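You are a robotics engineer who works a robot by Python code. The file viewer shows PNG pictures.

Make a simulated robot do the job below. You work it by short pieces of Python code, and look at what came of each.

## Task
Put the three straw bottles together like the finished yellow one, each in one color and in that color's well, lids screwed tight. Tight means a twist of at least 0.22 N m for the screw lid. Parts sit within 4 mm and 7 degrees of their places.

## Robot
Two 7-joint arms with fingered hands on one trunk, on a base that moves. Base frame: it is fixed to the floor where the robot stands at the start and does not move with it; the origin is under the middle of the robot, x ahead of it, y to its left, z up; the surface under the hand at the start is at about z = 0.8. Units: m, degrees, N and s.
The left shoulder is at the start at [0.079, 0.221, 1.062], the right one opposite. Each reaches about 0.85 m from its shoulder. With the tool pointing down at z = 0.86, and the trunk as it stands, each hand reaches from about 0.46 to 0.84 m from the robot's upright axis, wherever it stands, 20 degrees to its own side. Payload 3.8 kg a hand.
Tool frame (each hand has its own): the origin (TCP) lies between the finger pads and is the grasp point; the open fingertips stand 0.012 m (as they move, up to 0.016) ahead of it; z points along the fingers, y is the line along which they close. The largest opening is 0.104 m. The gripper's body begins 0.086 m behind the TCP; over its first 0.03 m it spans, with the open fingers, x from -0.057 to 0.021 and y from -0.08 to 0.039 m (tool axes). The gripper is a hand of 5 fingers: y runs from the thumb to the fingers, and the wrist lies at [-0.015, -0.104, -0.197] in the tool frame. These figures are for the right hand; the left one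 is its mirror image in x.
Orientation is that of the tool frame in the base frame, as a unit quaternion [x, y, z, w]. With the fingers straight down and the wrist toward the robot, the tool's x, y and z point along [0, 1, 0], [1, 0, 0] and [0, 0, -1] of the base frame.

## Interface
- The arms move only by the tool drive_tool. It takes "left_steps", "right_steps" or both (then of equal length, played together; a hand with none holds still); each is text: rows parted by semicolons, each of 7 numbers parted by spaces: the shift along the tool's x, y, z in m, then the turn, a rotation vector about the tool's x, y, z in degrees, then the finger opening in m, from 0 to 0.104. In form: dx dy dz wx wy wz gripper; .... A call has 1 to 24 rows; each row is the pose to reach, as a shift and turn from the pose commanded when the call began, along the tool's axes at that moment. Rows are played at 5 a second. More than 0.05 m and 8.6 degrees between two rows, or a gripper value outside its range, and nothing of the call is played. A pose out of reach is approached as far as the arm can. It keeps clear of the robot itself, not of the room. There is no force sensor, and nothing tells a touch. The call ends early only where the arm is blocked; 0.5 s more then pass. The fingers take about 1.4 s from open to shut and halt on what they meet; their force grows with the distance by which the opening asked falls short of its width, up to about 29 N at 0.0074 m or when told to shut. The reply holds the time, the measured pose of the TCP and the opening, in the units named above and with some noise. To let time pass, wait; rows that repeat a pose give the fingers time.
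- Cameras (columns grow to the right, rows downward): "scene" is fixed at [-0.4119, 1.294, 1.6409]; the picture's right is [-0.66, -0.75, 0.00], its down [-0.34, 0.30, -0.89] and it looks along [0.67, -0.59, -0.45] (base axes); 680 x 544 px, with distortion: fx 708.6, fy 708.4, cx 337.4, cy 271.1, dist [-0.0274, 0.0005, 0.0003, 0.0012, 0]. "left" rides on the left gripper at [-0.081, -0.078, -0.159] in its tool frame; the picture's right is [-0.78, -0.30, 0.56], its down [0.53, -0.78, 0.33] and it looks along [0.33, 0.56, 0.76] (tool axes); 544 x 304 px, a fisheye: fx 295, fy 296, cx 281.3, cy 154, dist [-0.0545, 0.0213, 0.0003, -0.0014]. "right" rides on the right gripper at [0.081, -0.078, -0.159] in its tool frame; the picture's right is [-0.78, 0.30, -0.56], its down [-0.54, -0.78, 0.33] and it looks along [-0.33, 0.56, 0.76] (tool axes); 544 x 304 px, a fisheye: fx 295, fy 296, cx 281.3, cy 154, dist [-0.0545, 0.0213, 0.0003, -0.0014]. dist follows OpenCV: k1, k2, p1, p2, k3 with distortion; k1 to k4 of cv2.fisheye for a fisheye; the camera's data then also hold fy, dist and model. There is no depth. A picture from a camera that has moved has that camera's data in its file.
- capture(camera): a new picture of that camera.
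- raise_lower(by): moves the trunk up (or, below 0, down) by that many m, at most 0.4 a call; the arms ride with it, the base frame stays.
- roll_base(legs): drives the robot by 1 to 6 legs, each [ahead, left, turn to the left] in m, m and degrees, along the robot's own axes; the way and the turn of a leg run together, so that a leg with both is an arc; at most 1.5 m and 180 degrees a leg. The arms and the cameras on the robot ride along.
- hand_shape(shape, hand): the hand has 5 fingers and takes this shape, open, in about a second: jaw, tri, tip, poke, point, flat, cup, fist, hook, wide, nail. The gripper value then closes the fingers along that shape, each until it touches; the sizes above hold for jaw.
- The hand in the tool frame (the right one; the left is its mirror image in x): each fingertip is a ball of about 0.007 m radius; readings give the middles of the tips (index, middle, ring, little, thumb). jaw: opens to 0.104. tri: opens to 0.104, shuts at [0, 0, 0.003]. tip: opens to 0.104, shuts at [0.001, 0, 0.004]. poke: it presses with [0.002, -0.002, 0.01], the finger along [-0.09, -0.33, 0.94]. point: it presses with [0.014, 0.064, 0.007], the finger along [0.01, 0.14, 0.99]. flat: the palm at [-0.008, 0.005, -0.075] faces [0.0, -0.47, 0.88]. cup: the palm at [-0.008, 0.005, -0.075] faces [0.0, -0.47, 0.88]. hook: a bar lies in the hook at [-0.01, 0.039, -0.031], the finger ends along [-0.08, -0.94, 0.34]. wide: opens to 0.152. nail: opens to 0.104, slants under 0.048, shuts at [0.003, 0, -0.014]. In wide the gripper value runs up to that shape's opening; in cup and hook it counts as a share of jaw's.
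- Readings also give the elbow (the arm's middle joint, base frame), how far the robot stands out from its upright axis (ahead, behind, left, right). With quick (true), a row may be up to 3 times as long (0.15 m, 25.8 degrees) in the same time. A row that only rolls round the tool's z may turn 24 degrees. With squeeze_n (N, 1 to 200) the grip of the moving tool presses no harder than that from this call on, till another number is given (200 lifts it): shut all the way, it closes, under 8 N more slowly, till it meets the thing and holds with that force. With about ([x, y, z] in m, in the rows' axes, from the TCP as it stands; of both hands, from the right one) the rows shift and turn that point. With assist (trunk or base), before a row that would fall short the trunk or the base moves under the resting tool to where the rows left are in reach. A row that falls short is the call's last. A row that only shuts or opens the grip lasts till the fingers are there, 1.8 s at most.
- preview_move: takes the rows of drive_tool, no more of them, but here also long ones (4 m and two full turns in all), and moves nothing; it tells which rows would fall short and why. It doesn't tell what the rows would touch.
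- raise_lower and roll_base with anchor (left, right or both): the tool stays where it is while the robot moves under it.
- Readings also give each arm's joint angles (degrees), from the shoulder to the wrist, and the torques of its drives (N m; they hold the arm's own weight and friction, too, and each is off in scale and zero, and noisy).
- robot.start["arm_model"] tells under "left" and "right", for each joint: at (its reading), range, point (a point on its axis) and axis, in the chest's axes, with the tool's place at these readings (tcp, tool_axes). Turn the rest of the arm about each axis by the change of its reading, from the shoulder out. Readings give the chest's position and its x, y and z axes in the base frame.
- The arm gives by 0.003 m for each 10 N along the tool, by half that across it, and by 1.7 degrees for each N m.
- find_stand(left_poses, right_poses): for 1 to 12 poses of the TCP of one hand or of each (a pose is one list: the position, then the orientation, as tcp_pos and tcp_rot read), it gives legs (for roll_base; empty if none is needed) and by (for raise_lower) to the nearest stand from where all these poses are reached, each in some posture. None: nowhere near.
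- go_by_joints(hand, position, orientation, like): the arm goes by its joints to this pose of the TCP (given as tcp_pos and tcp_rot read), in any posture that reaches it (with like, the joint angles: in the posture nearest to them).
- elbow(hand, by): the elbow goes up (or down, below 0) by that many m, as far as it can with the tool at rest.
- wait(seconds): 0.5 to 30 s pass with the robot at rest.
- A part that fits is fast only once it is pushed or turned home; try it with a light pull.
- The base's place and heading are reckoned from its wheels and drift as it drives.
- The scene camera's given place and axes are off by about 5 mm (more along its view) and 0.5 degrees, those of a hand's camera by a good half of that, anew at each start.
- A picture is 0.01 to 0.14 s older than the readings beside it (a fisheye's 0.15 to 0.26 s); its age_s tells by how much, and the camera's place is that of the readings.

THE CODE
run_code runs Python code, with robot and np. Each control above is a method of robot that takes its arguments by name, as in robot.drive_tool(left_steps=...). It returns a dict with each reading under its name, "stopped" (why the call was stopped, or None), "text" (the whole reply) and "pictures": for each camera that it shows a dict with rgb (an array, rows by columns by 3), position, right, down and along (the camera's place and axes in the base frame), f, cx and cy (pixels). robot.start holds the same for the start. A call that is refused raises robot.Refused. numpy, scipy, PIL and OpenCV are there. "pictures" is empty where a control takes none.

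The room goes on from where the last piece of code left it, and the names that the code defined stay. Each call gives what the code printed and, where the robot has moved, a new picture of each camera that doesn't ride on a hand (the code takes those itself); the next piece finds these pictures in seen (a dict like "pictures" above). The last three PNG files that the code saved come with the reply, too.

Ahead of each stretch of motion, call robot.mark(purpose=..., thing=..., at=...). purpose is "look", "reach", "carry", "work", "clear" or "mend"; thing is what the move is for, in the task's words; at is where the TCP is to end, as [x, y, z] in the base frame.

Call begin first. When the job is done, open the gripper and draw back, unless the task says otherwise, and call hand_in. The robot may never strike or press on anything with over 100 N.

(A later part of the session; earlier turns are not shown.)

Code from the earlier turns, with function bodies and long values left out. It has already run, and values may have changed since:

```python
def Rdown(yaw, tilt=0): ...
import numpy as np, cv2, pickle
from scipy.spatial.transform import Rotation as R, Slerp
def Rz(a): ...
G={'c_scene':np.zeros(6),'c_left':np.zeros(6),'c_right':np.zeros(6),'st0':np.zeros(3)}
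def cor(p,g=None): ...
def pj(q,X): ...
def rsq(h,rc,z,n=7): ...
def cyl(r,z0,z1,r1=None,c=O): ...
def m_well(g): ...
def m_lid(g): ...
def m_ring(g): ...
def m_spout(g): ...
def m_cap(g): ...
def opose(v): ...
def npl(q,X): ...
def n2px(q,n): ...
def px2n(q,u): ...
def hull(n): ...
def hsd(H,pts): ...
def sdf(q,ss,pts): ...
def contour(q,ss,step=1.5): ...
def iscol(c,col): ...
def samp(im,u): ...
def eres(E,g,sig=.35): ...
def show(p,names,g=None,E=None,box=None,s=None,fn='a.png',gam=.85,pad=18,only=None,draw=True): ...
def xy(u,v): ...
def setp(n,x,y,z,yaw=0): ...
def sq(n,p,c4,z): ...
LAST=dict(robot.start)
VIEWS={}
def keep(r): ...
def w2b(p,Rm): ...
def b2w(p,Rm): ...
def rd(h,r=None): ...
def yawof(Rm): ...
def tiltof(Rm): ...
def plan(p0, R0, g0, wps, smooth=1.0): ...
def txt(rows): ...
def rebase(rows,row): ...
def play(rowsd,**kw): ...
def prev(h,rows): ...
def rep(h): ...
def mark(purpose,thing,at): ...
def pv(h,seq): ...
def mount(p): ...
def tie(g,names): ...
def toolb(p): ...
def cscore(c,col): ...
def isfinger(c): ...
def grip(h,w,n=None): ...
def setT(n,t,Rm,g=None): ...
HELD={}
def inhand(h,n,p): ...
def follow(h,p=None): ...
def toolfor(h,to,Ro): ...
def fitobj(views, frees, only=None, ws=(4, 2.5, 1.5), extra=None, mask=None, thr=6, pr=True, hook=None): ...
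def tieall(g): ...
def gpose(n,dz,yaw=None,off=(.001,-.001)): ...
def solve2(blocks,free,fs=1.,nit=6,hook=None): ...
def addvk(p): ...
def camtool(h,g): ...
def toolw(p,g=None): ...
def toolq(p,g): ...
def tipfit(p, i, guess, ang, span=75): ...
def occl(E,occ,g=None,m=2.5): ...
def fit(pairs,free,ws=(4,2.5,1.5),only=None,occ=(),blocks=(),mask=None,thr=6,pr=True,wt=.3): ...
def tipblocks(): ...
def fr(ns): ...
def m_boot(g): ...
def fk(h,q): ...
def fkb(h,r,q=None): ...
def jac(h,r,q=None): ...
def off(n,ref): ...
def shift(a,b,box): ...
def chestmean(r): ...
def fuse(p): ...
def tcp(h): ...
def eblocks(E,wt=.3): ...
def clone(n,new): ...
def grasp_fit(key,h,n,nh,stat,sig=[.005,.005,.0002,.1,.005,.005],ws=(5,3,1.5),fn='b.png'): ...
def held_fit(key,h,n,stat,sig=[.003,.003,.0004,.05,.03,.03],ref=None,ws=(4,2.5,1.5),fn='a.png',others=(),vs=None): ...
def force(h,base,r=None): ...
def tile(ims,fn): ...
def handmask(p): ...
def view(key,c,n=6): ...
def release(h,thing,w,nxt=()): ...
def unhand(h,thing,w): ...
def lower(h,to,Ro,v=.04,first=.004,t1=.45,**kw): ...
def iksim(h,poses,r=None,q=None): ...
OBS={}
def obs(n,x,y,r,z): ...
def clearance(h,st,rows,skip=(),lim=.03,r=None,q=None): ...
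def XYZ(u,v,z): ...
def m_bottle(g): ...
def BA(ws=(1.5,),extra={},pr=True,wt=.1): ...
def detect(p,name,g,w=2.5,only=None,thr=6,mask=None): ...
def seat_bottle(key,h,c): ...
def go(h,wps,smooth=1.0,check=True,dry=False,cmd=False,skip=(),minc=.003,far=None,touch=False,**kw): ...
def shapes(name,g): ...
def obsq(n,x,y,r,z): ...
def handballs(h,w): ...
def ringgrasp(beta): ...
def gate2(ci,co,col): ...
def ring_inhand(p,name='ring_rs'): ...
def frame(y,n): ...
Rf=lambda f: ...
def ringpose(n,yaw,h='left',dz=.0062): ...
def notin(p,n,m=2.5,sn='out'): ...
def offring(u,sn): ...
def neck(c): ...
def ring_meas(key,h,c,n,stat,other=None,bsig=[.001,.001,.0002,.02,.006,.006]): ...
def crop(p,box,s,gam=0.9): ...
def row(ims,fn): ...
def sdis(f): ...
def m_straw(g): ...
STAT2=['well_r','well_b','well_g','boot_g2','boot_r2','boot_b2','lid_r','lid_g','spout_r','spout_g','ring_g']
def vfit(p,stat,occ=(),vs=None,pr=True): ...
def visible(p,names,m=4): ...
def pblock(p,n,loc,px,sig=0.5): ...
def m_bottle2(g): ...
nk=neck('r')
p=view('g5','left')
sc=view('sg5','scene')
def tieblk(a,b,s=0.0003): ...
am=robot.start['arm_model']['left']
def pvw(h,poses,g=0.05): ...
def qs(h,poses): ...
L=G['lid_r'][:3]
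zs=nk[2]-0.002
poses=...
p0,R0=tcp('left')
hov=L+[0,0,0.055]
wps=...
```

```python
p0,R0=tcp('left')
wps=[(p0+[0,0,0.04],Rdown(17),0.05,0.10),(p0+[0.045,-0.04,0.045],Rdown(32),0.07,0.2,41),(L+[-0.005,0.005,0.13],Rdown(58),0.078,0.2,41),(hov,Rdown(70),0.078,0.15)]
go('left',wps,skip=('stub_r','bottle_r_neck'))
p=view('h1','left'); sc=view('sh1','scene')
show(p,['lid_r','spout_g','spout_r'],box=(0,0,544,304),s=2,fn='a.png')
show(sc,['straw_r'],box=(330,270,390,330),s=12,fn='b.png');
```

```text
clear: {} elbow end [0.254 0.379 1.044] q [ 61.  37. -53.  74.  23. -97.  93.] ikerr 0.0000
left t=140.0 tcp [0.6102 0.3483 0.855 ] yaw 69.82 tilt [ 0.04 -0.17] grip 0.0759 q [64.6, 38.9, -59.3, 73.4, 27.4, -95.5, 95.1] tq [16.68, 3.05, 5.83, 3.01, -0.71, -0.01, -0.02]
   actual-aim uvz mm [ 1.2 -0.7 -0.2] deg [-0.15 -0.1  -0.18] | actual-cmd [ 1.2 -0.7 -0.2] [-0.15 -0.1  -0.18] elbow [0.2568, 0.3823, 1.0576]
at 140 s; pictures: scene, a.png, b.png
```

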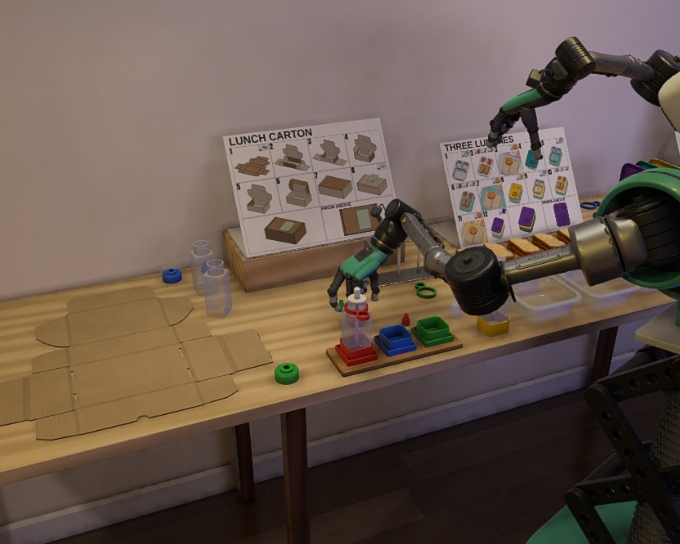

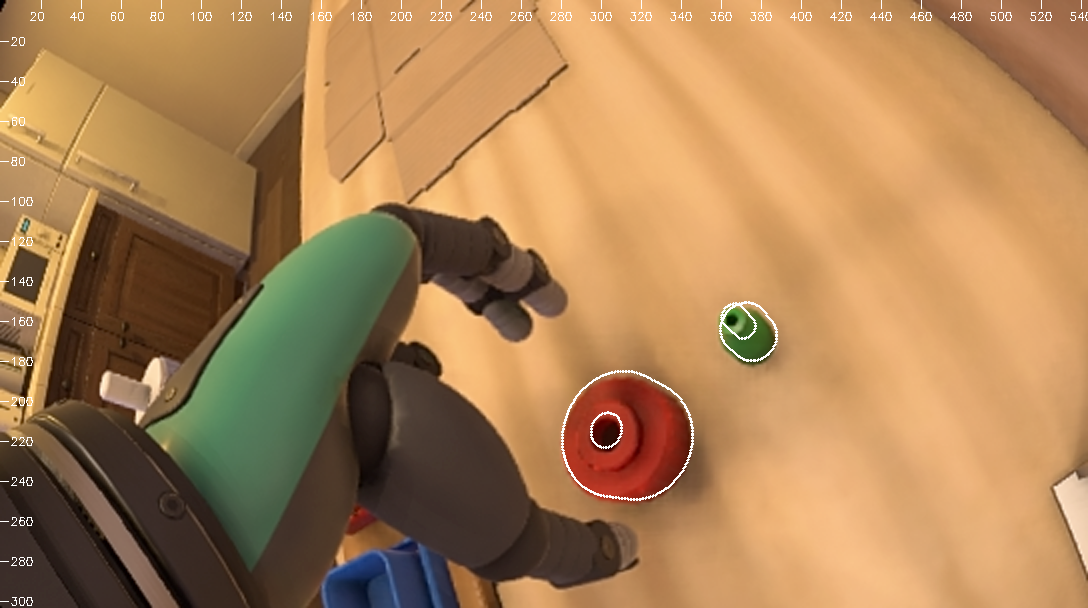

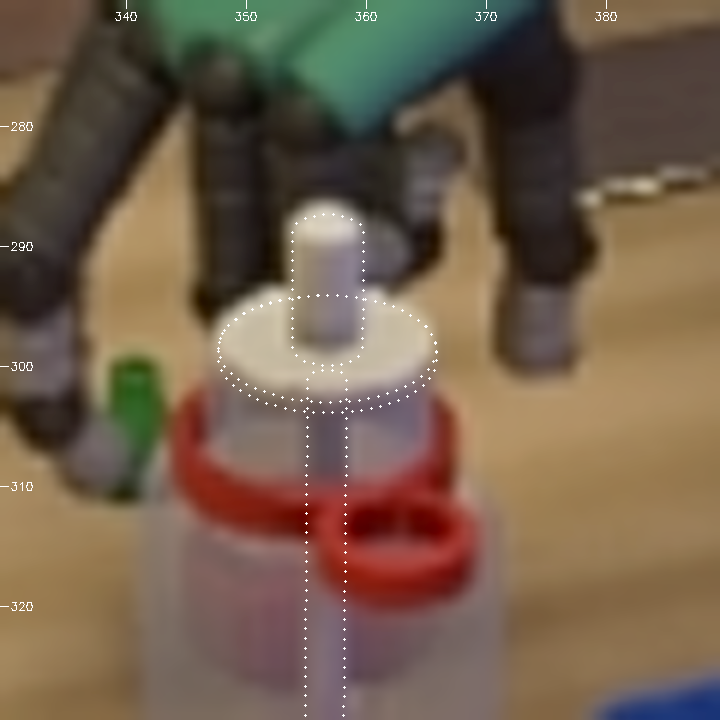

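```python
a=show(p,['straw_r'],box=(40,165,110,225),s=10,fn='a.png'); b=show(p,['lid_r'],box=(270,175,360,260),s=8,fn='a.png',draw=False,gam=0.6); tile([a,b],'a.png')
a=show(VIEWS['g0'],['lid_r'],box=(475,160,544,240),s=10,fn='b.png',draw=False); b=show(VIEWS['g0'],['lid_r'],box=(475,160,544,240),s=10,fn='b.png'); tile([a,b],'b.png')
a=show(sc,['lid_g'],box=(265,355,310,392),s=16,fn='c.png',draw=False); b=show(sc,['lid_g'],box=(265,355,310,392),s=16,fn='c.png'); tile([a,b],'c.png')
```

```text
at 140 s; pictures: a.png, b.png, c.png
```

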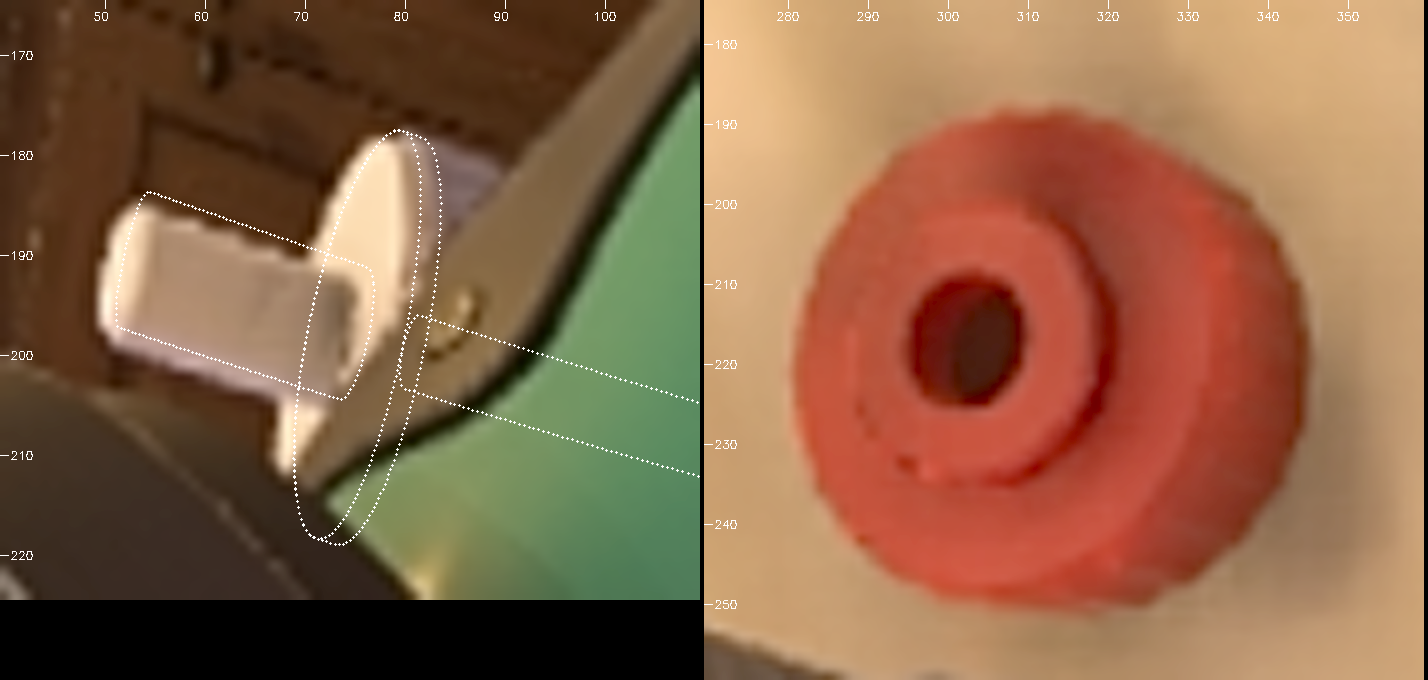

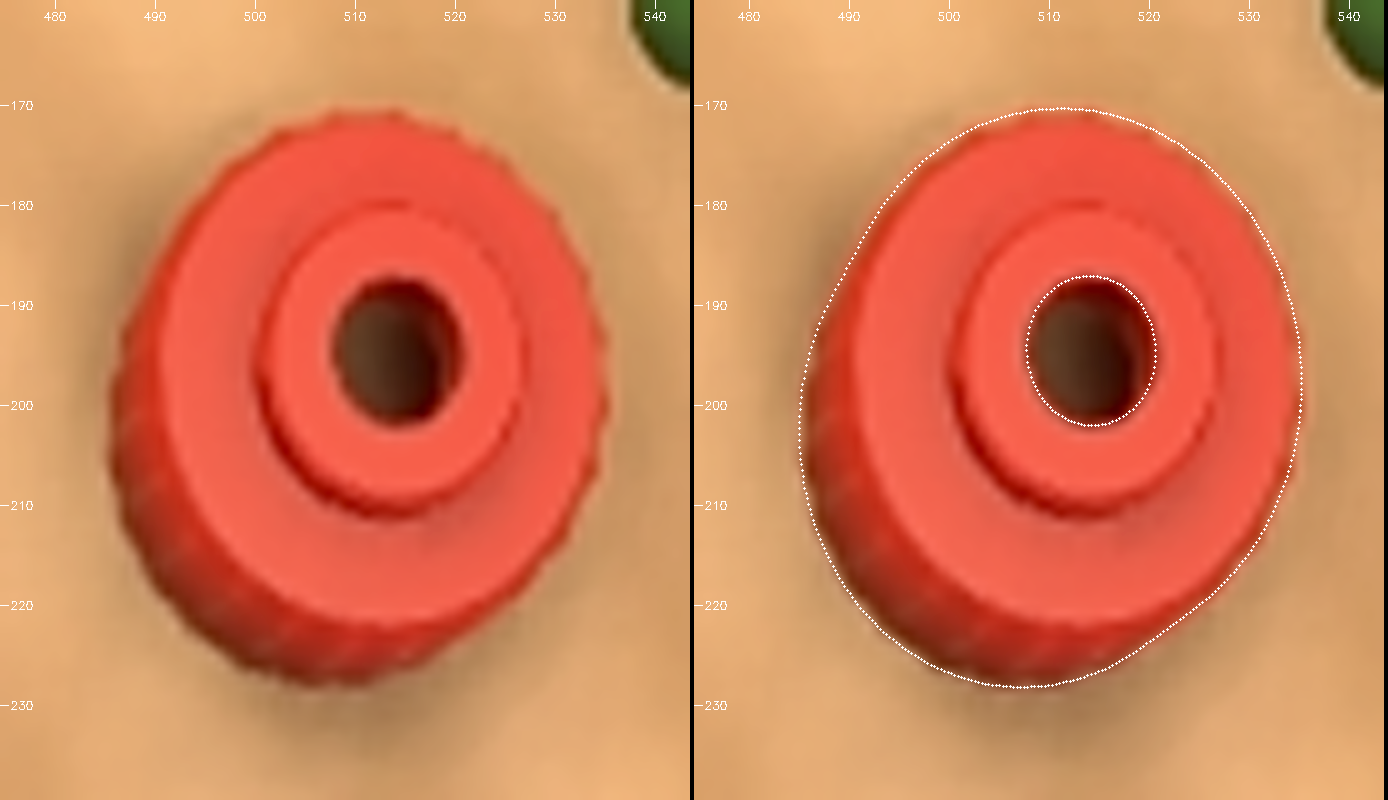

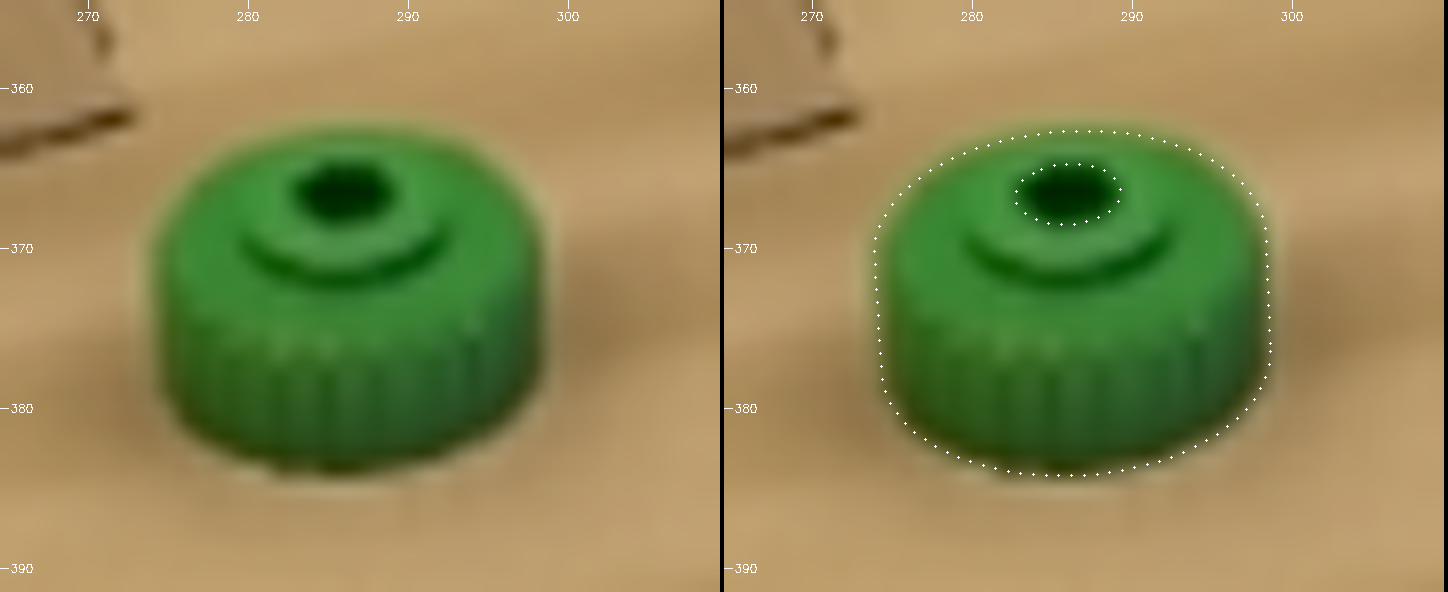

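```python
print(visible(p,STAT2))
E=fit([(p,['lid_r','spout_g','straw_r','boot_b2','well_b'])],{p['vk']:(0,[0.001,0.001,0.001,0.002,0.002,0.002]),'straw_r':(None,[0.0003,0.0003,0.001,0,0,0])},ws=(3,2,1.2),wt=0.08)
a=show(p,['straw_r'],E=E,box=(40,165,110,225),s=10,fn='a.png'); b=show(p,['lid_r','spout_g'],E=E,box=(270,140,400,260),s=6,fn='a.png'); tile([a,b],'a.png')
print(toolw(p)[0], tcp('left')[0], sdis(toolw), sdis(tcp))
```

```text
['well_r', 'boot_r2', 'lid_r', 'lid_g', 'spout_g']
med res 0.161 n 384
v_h1 [1.1 0.9 0.2] [-0.09 -0.03  0.08] sd [0.4 0.4 0.4] [0.1  0.09 0.06]
straw_r [0.4968 0.4502 0.947 ] [30.13  0.    0.  ] moved [0.1 0.1 1.3] sd [0.26 0.27 0.36] [0. 0. 0.]
[0.6116 0.3493 0.8552] [0.6116 0.3493 0.8552] g COPY:1 TO_BOOL: POP_JUMP_IF_TRUE:to L1 POP_TOP: G ->g cor LOAD_FAST_LOAD_FAST:p, g call2 ->q camtool p #'cam' [] g call2 UNPACK_SEQUENCE:2 STORE_FAST_STORE_FAST:A, a q #'Rt' [] .T A op@ STORE_FAST_LOAD_FAST:Rm, q #'position' [] LOAD_FAST_LOAD_FAST:Rm, a op@ op- Rm BUILD_TUPLE:2 RETURN_VALUE: robot .capture|self h #('camera',) CALL_KW:1 #'pictures' [] h [] STORE_FAST_LOAD_FAST:p, h p #'cam' STORE_SUBSCR: ST p #'st' STORE_SUBSCR: dict LAST call1 p #'rd' STORE_SUBSCR: fuse p call1 POP_TOP: CUR .get|self h call1 ->c c POP_JUMP_IF_NONE:to L1 c #'st' [] ST COMPARE_OP:bool(==) POP_JUMP_IF_FALSE:to L1 np .linalg .norm|self c #'position' [] p #'position' [] op- call1 #0.002 COMPARE_OP:bool(<) POP_JUMP_IF_FALSE:to L1 #'vk' c CONTAINS_OP:0 POP_JUMP_IF_FALSE:to L1 c #'vk' [] p #'vk' STORE_SUBSCR: toolw p call1 RETURN_VALUE:
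at 140 s; pictures: a.png
```

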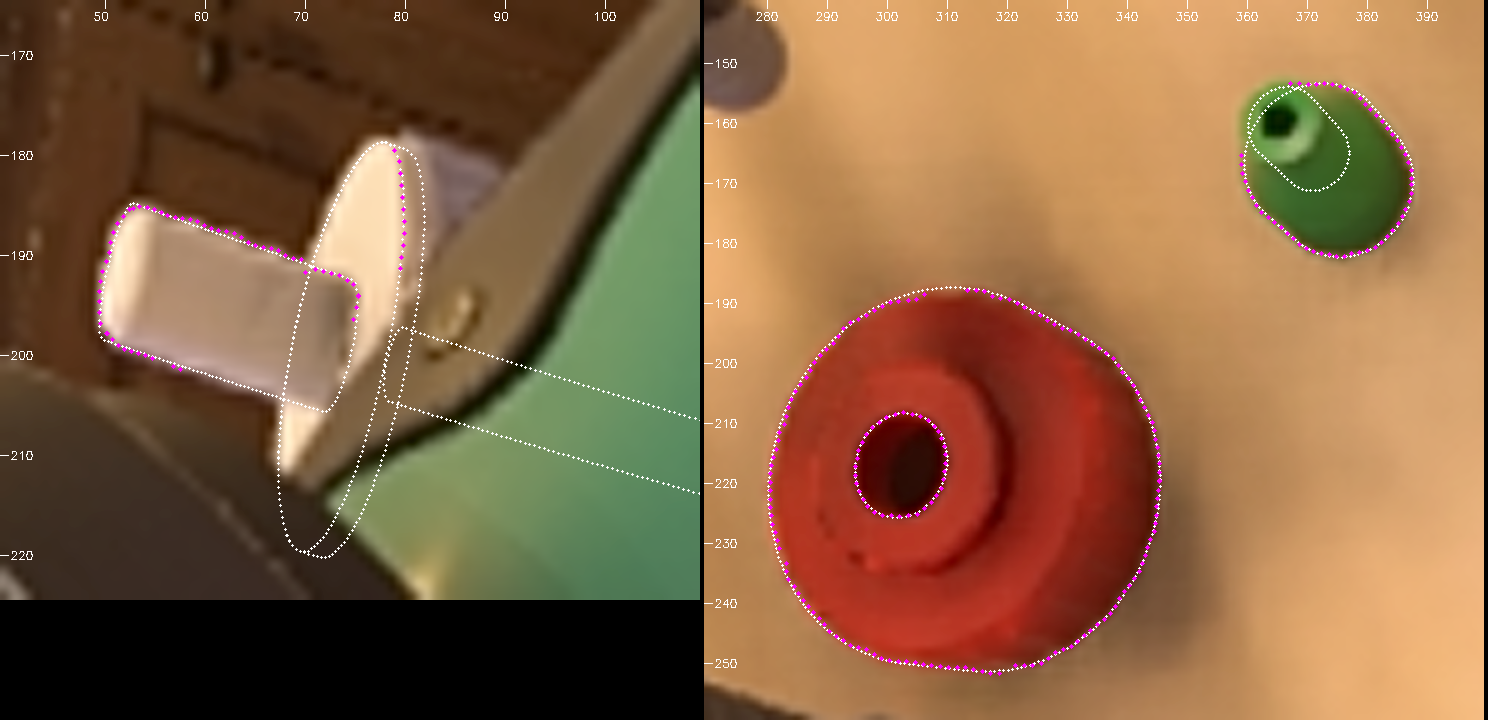

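```python
OBS.pop('lid_r',None)
Rg=Rdown(70)
tg=L+[0,0,0.013]-Rg@np.array([0.0004,-0.002,0])
go('left',[(tg,Rg,0.068,0.07)])
grip('left',0.0,16)
p=grasp_fit('h2','left','lid_r','lid_rh',['spout_g','boot_b2','well_b'],sig=[0.003,0.003,0.0002,0,0.005,0.005],ws=(4,2.5,1.5))
```

```text
clear: {} elbow end [0.255 0.376 1.043] q [ 62.  37. -60.  69.  25. -91.  97.] ikerr 0.0002
left t=141.4 tcp [0.6083 0.3514 0.8133] yaw 70.27 tilt [-0.03 -0.12] grip 0.0681 q [62.2, 37.7, -61.6, 69.7, 26.6, -90.7, 97.6] tq [15.69, 3.16, 5.8, 2.9, -0.76, -0.02, 0.04]
   actual-aim uvz mm [-2.1 -0.3  0.1] deg [-0.12 -0.01  0.27] | actual-cmd [-0.2  0.7  0.1] [-0.14 -0.17  0.15] elbow [0.2525, 0.3784, 1.048]
left t=142.9 tcp [0.6082 0.3516 0.8133] yaw 70.27 tilt [-0.03 -0.11] grip 0.043 q [62.2, 37.7, -61.6, 69.7, 26.6, -90.7, 97.6] tq [16.03, 2.47, 5.62, 2.63, -0.76, -0.07, 0.02]
[[-0.0086, 0.0272, 0.0046], [0.0098, 0.0257, 0.0046], [0.0246, -0.007, -0.0568], [0.0357, -0.0081, -0.0625], [-0.0001, -0.0311, 0.0022]]
med res 0.814 n 102
v_h2 [ 0.6  0.1 -0. ] [-0.04 -0.03  0.01] sd [0.3 0.3 0.3] [0.05 0.05 0.06]
med res 0.112 n 99
lid_rh [0.6088 0.3492 0.8002] [0.   0.02 0.01] moved [-0.5 -0.1  0. ] sd [0.15 0.21 0.19] [0.   0.27 0.27]
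in hand lid_rh [-0.0006 -0.0024  0.0131] yaw -70.25 axis [-0.07 -0.11]
at 143 s; pictures: scene, b.png
```

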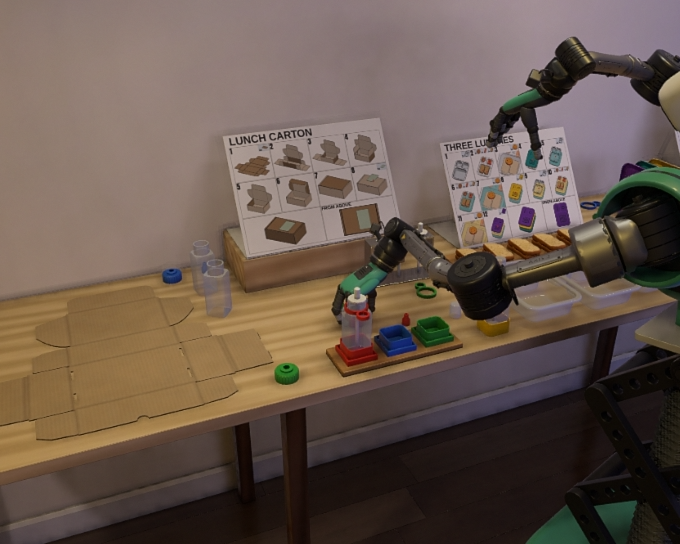

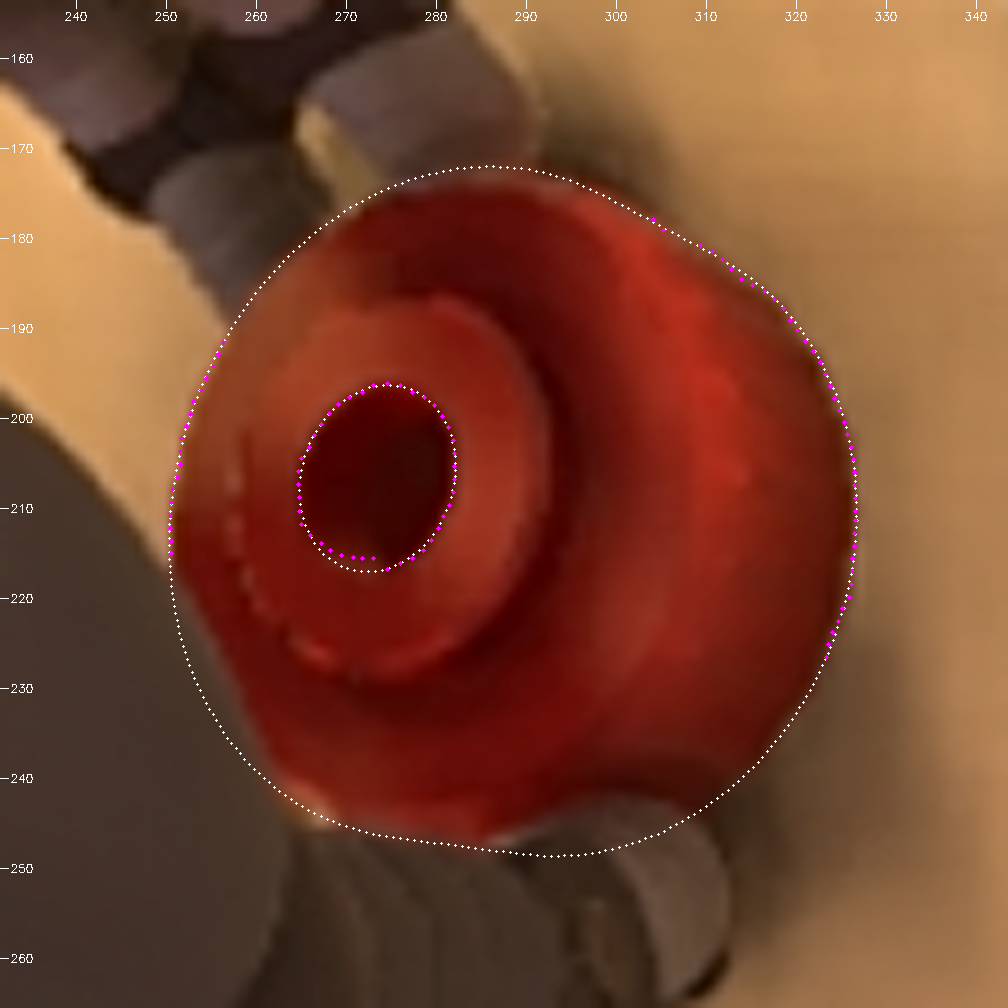

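```python
n='lid_rh'
st_r=np.r_[G['straw_r'][:2],0]
def lidpose(h,xy,z,yaw):
    # tool pose that puts the held round part level at xy,z with the tool's yaw about 'yaw'
    nn,a,B=HELD[h]; Ro0=Rdown(yaw)@B
    yo=np.degrees(np.arctan2(Ro0[1,0],Ro0[0,0]))
    return toolfor(h,np.r_[xy[0],xy[1],z],Rz(yo))
p0,R0=tcp('left')
t1,R1=lidpose('left',st_r,0.984,78); t2,R2=lidpose('left',st_r,0.958,88)
wps=[(p0+[0,0,0.02],None,None,0.07),(p0+[-0.015,0.012,0.15],None,None,0.18),(t1+[0.035,-0.03,0.008],Rdown(72),None,0.18),(t1,R1,None,0.1),(t2,R2,None,0.05)]
mark('carry','red lid',np.r_[st_r[:2],0.946])
go('left',wps,skip=('stub_r','bottle_r_neck'))
p=view('h3','left'); po=view('rh3','right'); po.pop('hm',None); sc=view('sh3','scene')
follow('left',p)
print(LAST['left_fingertips'])
show(p,[n,'bottle_r','ring_r3'],box=(230,120,420,290),s=5,fn='a.png')
show(sc,[n,'straw_r'],box=(330,265,390,330),s=12,fn='b.png');
```

```text
clear: {} elbow end [0.177 0.477 1.125] q [  70.   66.  -58.   98.   45. -112.  106.] ikerr 0.0001
left t=146.3 tcp [0.4966 0.4524 0.9724] yaw 88.01 tilt [-0.04 -0.14] grip 0.0389 q [64.1, 63.7, -50.0, 97.6, 40.9, -114.7, 103.8] tq [12.55, 4.23, 6.89, 1.56, -0.65, -0.16, -0.06]
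   actual-aim uvz mm [ 0.5 -0.2  1.3] deg [-0.06  0.09  0.01] | actual-cmd [ 0.5 -0.2  1.3] [-0.06  0.09  0.01] elbow [0.1788, 0.4723, 1.1089]
[[-0.0089, 0.0257, 0.0039], [0.0088, 0.0251, 0.0033], [0.0249, -0.0043, -0.0652], [0.0373, -0.0061, -0.07], [-0.0007, -0.0294, 0.0032]]
at 146 s; pictures: scene, a.png, b.png
```

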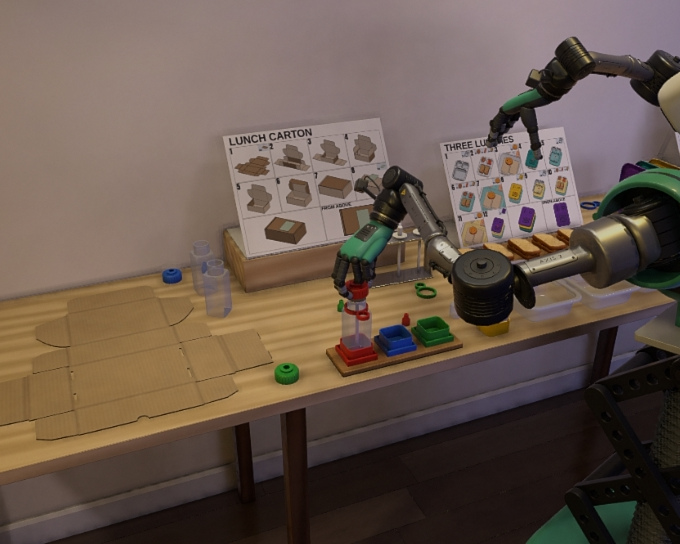

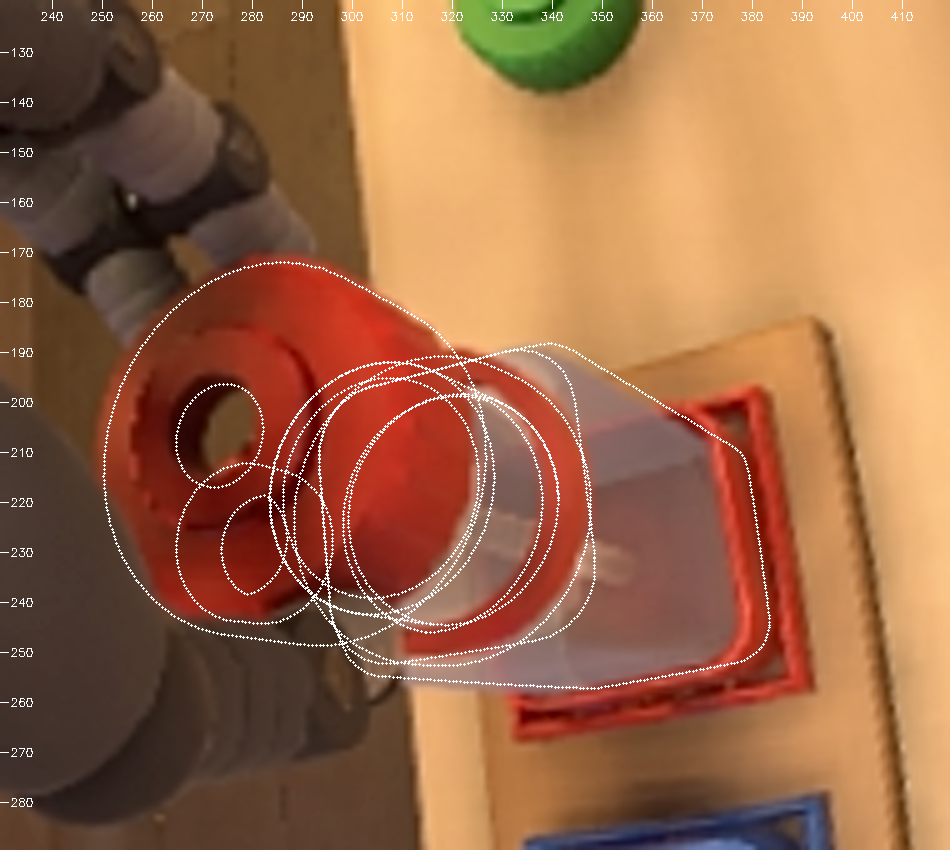

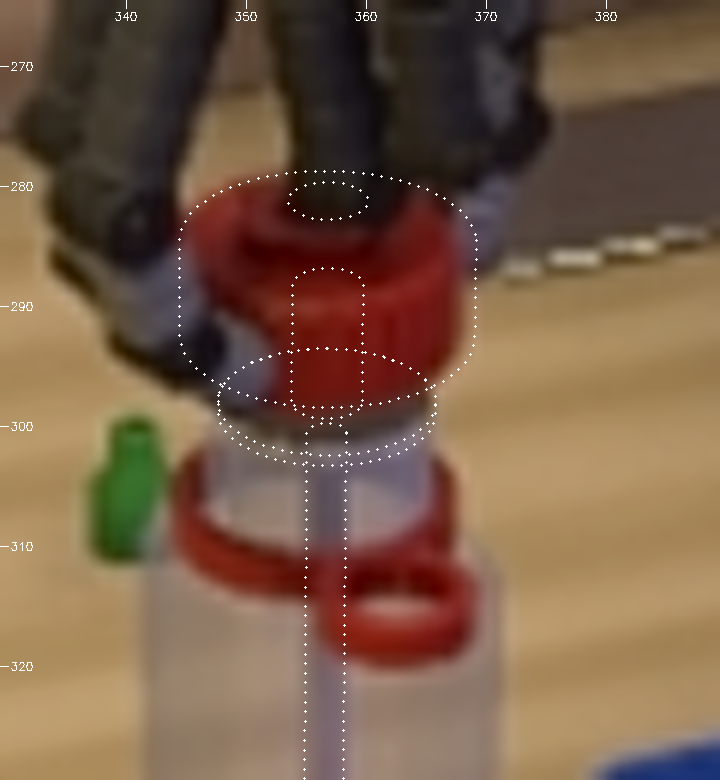

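```python
print(visible(p,STAT2))
vfit(p,['well_r','well_b','boot_r2','boot_b2','lid_g','spout_g','bottle_r'],occ=[n],vs=(0,[0.0008,0.0008,0.0005,0.001,0.001,0.001]))
vfit(po,['well_r','well_b','well_g','boot_g2','boot_r2','boot_b2','spout_r','spout_g','ring_g'],vs=(0,[0.001,0.001,0.001,0.003,0.003,0.003]))
follow('left',p)
E=fit([(p,[n])],{n:(None,[0.003,0.003,0.003,0,0.08,0.08])},ws=(5,3,2,1.5),wt=0.1)
inhand('left',n,p); print('off',(G[n][:3]-G['straw_r'][:3])*1000)
a=show(p,[n],E=E,box=(235,155,345,265),s=7,fn='a.png'); b=show(p,[n],box=(235,155,345,265),s=7,fn='a.png',draw=False,gam=0.6); tile([a,b],'a.png')
a=show(sc,[n],box=(330,265,390,325),s=12,fn='b.png'); b=show(po,[n,'straw_r'],box=(0,25,60,85),s=12,fn='b.png'); tile([a,b],'b.png')
```

```text
['well_r', 'boot_r2', 'lid_r', 'lid_g']
med res 0.264 n 528
v_h3 [ 1.5  0.6 -0.4] [-0.06 -0.04  0.  ] sd [0.3 0.3 0.4] [0.05 0.05 0.05]
med res 0.203 n 580
v_rh3 [ 0.  -0.1  0.2] [-0.01 -0.06 -0.01] sd [0.8 0.8 0.8] [0.09 0.08 0.09]
med res 0.187 n 93
lid_rh [0.4982 0.4518 0.9603] [17.72  0.17  2.21] moved [-0.7  1.1  1.4] sd [0.36 0.56 1.27] [0.   1.27 1.08]
in hand lid_rh [ 0.0001 -0.0013  0.0117] yaw -70.23 axis [-2.22 -0.2 ]
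off [ 1.3962  1.5448 13.3166]
at 146 s; pictures: a.png, b.png
```

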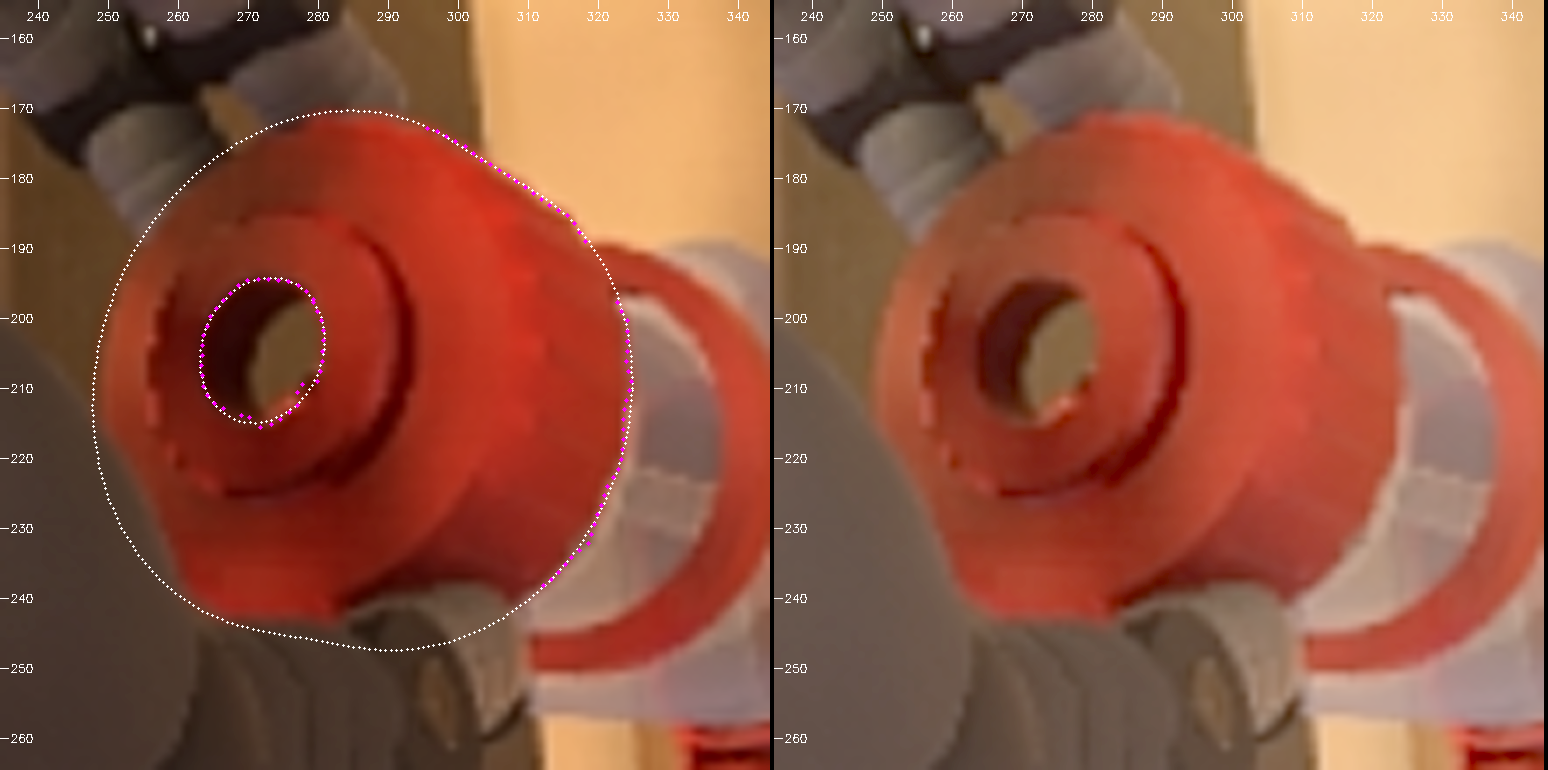

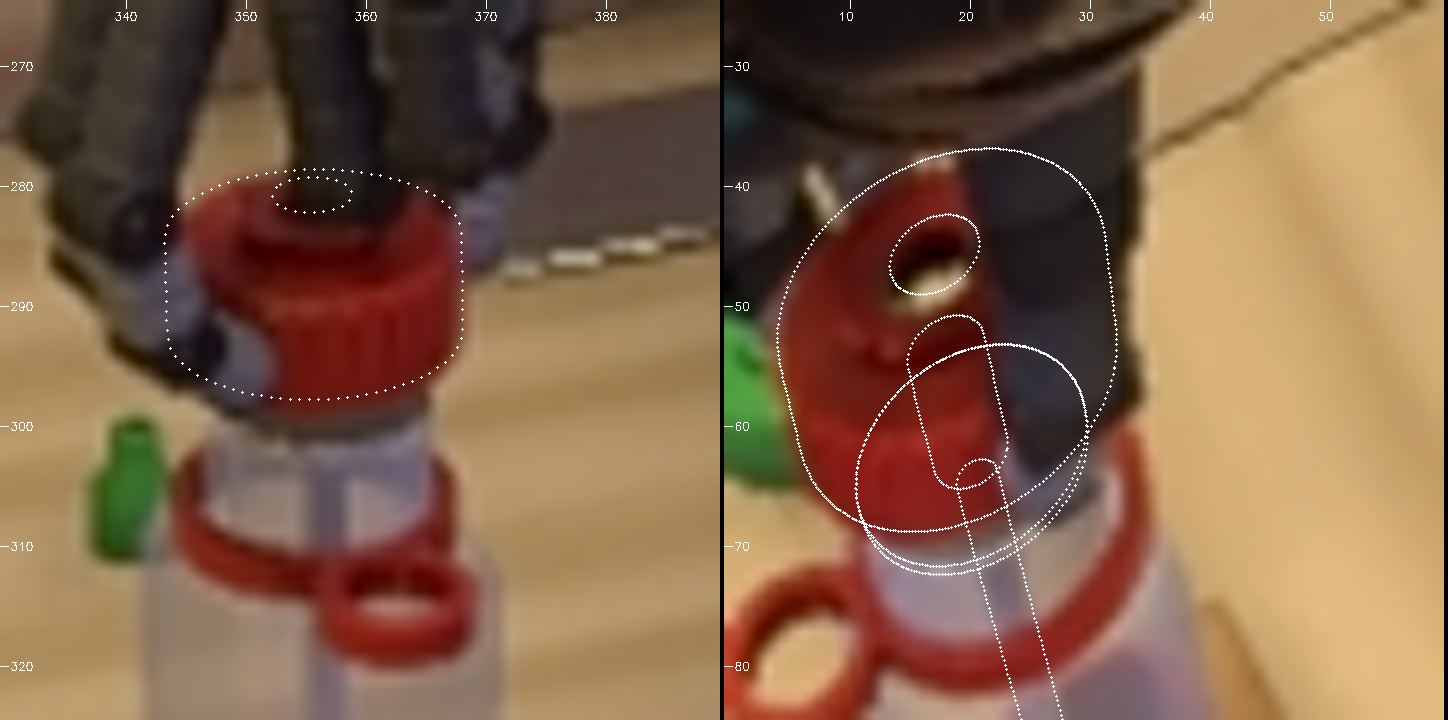

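```python
print(sc.get('vk'))
addvk(sc) if 'vk' not in sc else None
print(sc.get('vk'))
```

```text
None
v_sh3
at 146 s; pictures: none, as the robot has not moved
```

```python
def scfit(sc,stat,occ=()):
    if 'vk' not in sc: addvk(sc)
    return fit([(sc,stat)],{sc['vk']:(0,[0.002,0.002,0.002,0.001,0.001,0.001])},ws=(2,1.2),occ=occ,wt=0.08)
scfit(sc,['well_r','well_b','well_g','boot_g2','boot_r2','boot_b2','lid_g','spout_r','spout_g','ring_g','bottle_r'],occ=[n])
G[n][2]=0.9585
E=fit([(p,[n]),(sc,[n]),(po,[n])],{n:(None,[0.003,0.003,0.002,0,0.06,0.06])},ws=(2.5,1.5,1.2),wt=0.1)
inhand('left',n,p); print('off',(G[n][:3]-G['straw_r'][:3])*1000)
a=show(p,[n],E=[e for e in E if e[0] is p],box=(235,155,345,265),s=7,fn='a.png')
a=show(sc,[n,'straw_r'],E=[e for e in E if e[0] is sc],box=(330,265,390,325),s=12,fn='b.png'); b=show(po,[n,'straw_r'],E=[e for e in E if e[0] is po],box=(0,25,60,85),s=12,fn='b.png'); tile([a,b],'b.png')
```

```text
med res 0.175 n 407
v_sh3 [-0.  -0.2 -0.1] [-0.  0. -0.] sd [1.4 1.3 1.4] [0.04 0.04 0.05]
med res 0.260 n 193
lid_rh [0.4976 0.4526 0.9581] [17.72 -0.19  1.02] moved [-0.6  0.8 -0.4] sd [0.23 0.38 0.37] [0.   1.06 0.76]
in hand lid_rh [ 0.0007 -0.0006  0.0138] yaw -70.24 axis [-1.02  0.12]
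off [ 0.8151  2.3126 11.1422]
at 146 s; pictures: a.png, b.png
```

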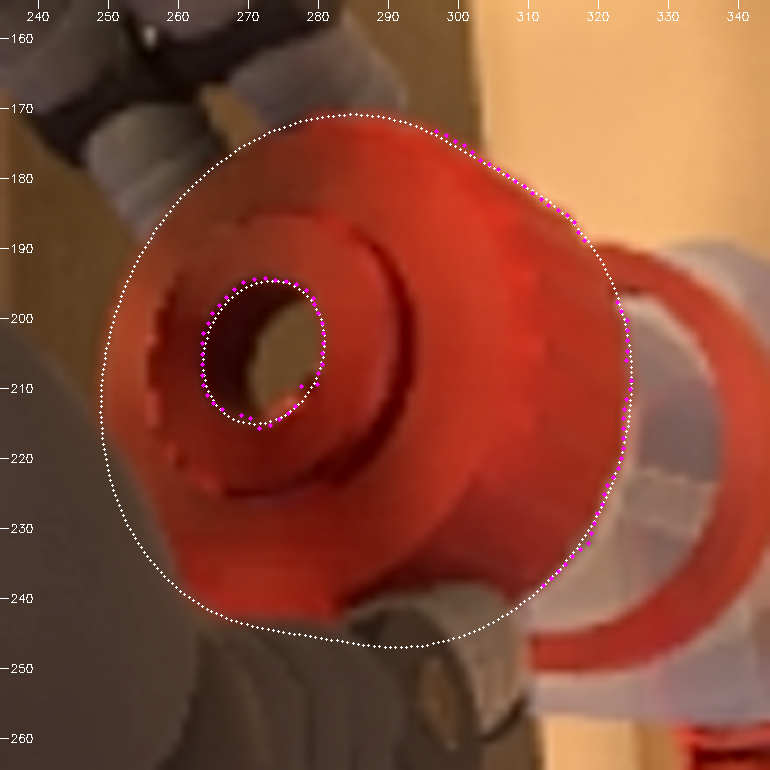

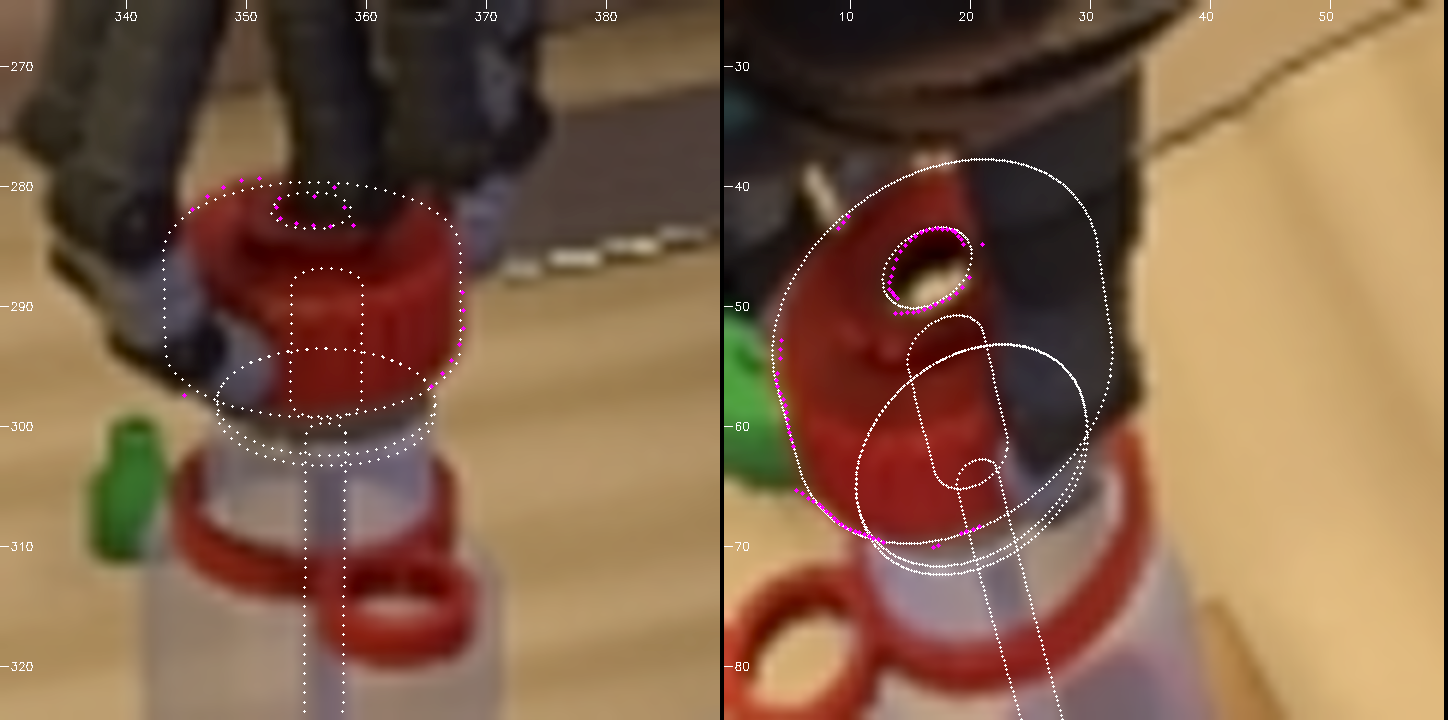

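```python
base=dict(LAST)
Ro=Rz(np.degrees(G[n][3]))
lower('left',np.r_[st_r[:2],0.938],Ro,v=0.025,first=0.002,t1=0.45,skip=('stub_r','bottle_r'),touch=True)
force('left',base)
def lid_meas(key,h,n,stat,ref,other=None,zs=0.001,ostat=None):
    p=view(key,h); sc=view('s'+key,'scene'); prs=[(p,[n]),(sc,[n])]
    follow(h,p)
    vfit(p,stat,occ=[n],vs=(0,[0.0008,0.0008,0.0005,0.001,0.001,0.001]))
    follow(h,p)
    if other:
        po=view('o'+key,other); po.pop('hm',None); vfit(po,ostat,vs=(0,[0.001,0.001,0.001,0.003,0.003,0.003]),pr=False); prs.append((po,[n]))
    E=fit(prs,{n:(None,[0.002,0.002,zs,0,0.04,0.04])},ws=(3,2,1.2),wt=0.1)
    inhand(h,n,p); print('off',((G[n][:3]-G[ref][:3])*1000).round(1),'z %.4f'%G[n][2])
    c=pj(cor(p),G[n][None,:3])[0].round().astype(int); cs=pj(cor(sc),G[n][None,:3])[0].round().astype(int)
    a=show(p,[n],E=[e for e in E if e[0] is p],box=(c[0]-55,c[1]-55,c[0]+55,c[1]+55),s=6.5,fn='a.png',gam=0.7)
    b=show(sc,[n],box=(cs[0]-28,cs[1]-30,cs[0]+28,cs[1]+30),s=12,fn='a.png',draw=False); tile([a,b],'a.png')
    return p
SR=['well_r','well_b','boot_r2','boot_b2','lid_g','spout_g']; OST=['well_r','well_b','well_g','boot_g2','boot_r2','boot_b2','spout_r','spout_g','ring_g']
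p=lid_meas('h4','left',n,SR,'straw_r','right',ostat=OST)
```

```text
clear: {} elbow end [0.175 0.474 1.102] q [  62.   64.  -50.   98.   40. -112.  106.] ikerr 0.0004
left t=148.5 tcp [0.4945 0.4499 0.9515] yaw 87.96 tilt [1.05 0.43] grip 0.0391 q [61.1, 64.4, -50.3, 99.1, 40.1, -112.3, 106.6] tq [11.56, 5.31, 7.07, 1.93, -0.56, -0.12, 0.01]
   actual-aim uvz mm [-2.3 -1.7 -0.4] deg [ 0.34  0.09 -0.01] | actual-cmd [-0.7 -0.6  0. ] [ 0.35  0.11 -0.04] elbow [0.1726, 0.4751, 1.1044]
dtq [-0.99  1.08  0.18  0.37  0.09  0.04  0.07] F uvz [0.3 0.  0.8] M uvz [ 0.01  0.11 -0.02]
med res 0.184 n 450
v_h4 [ 2.2  0.3 -0.2] [-0.02 -0.05  0.03] sd [0.3 0.3 0.4] [0.05 0.05 0.05]
med res 0.189 n 108
lid_rh [0.4967 0.4501 0.9377] [17.71  0.79 -0.47] moved [0.2 0.3 0.4] sd [0.4  0.55 0.41] [0.   1.18 0.98]
in hand lid_rh [ 0.0005 -0.0002  0.0135] yaw -70.25 axis [-0.66 -0.33]
off [-0.1 -0.2 -9.3] z 0.9377
at 149 s; pictures: scene, a.png
```

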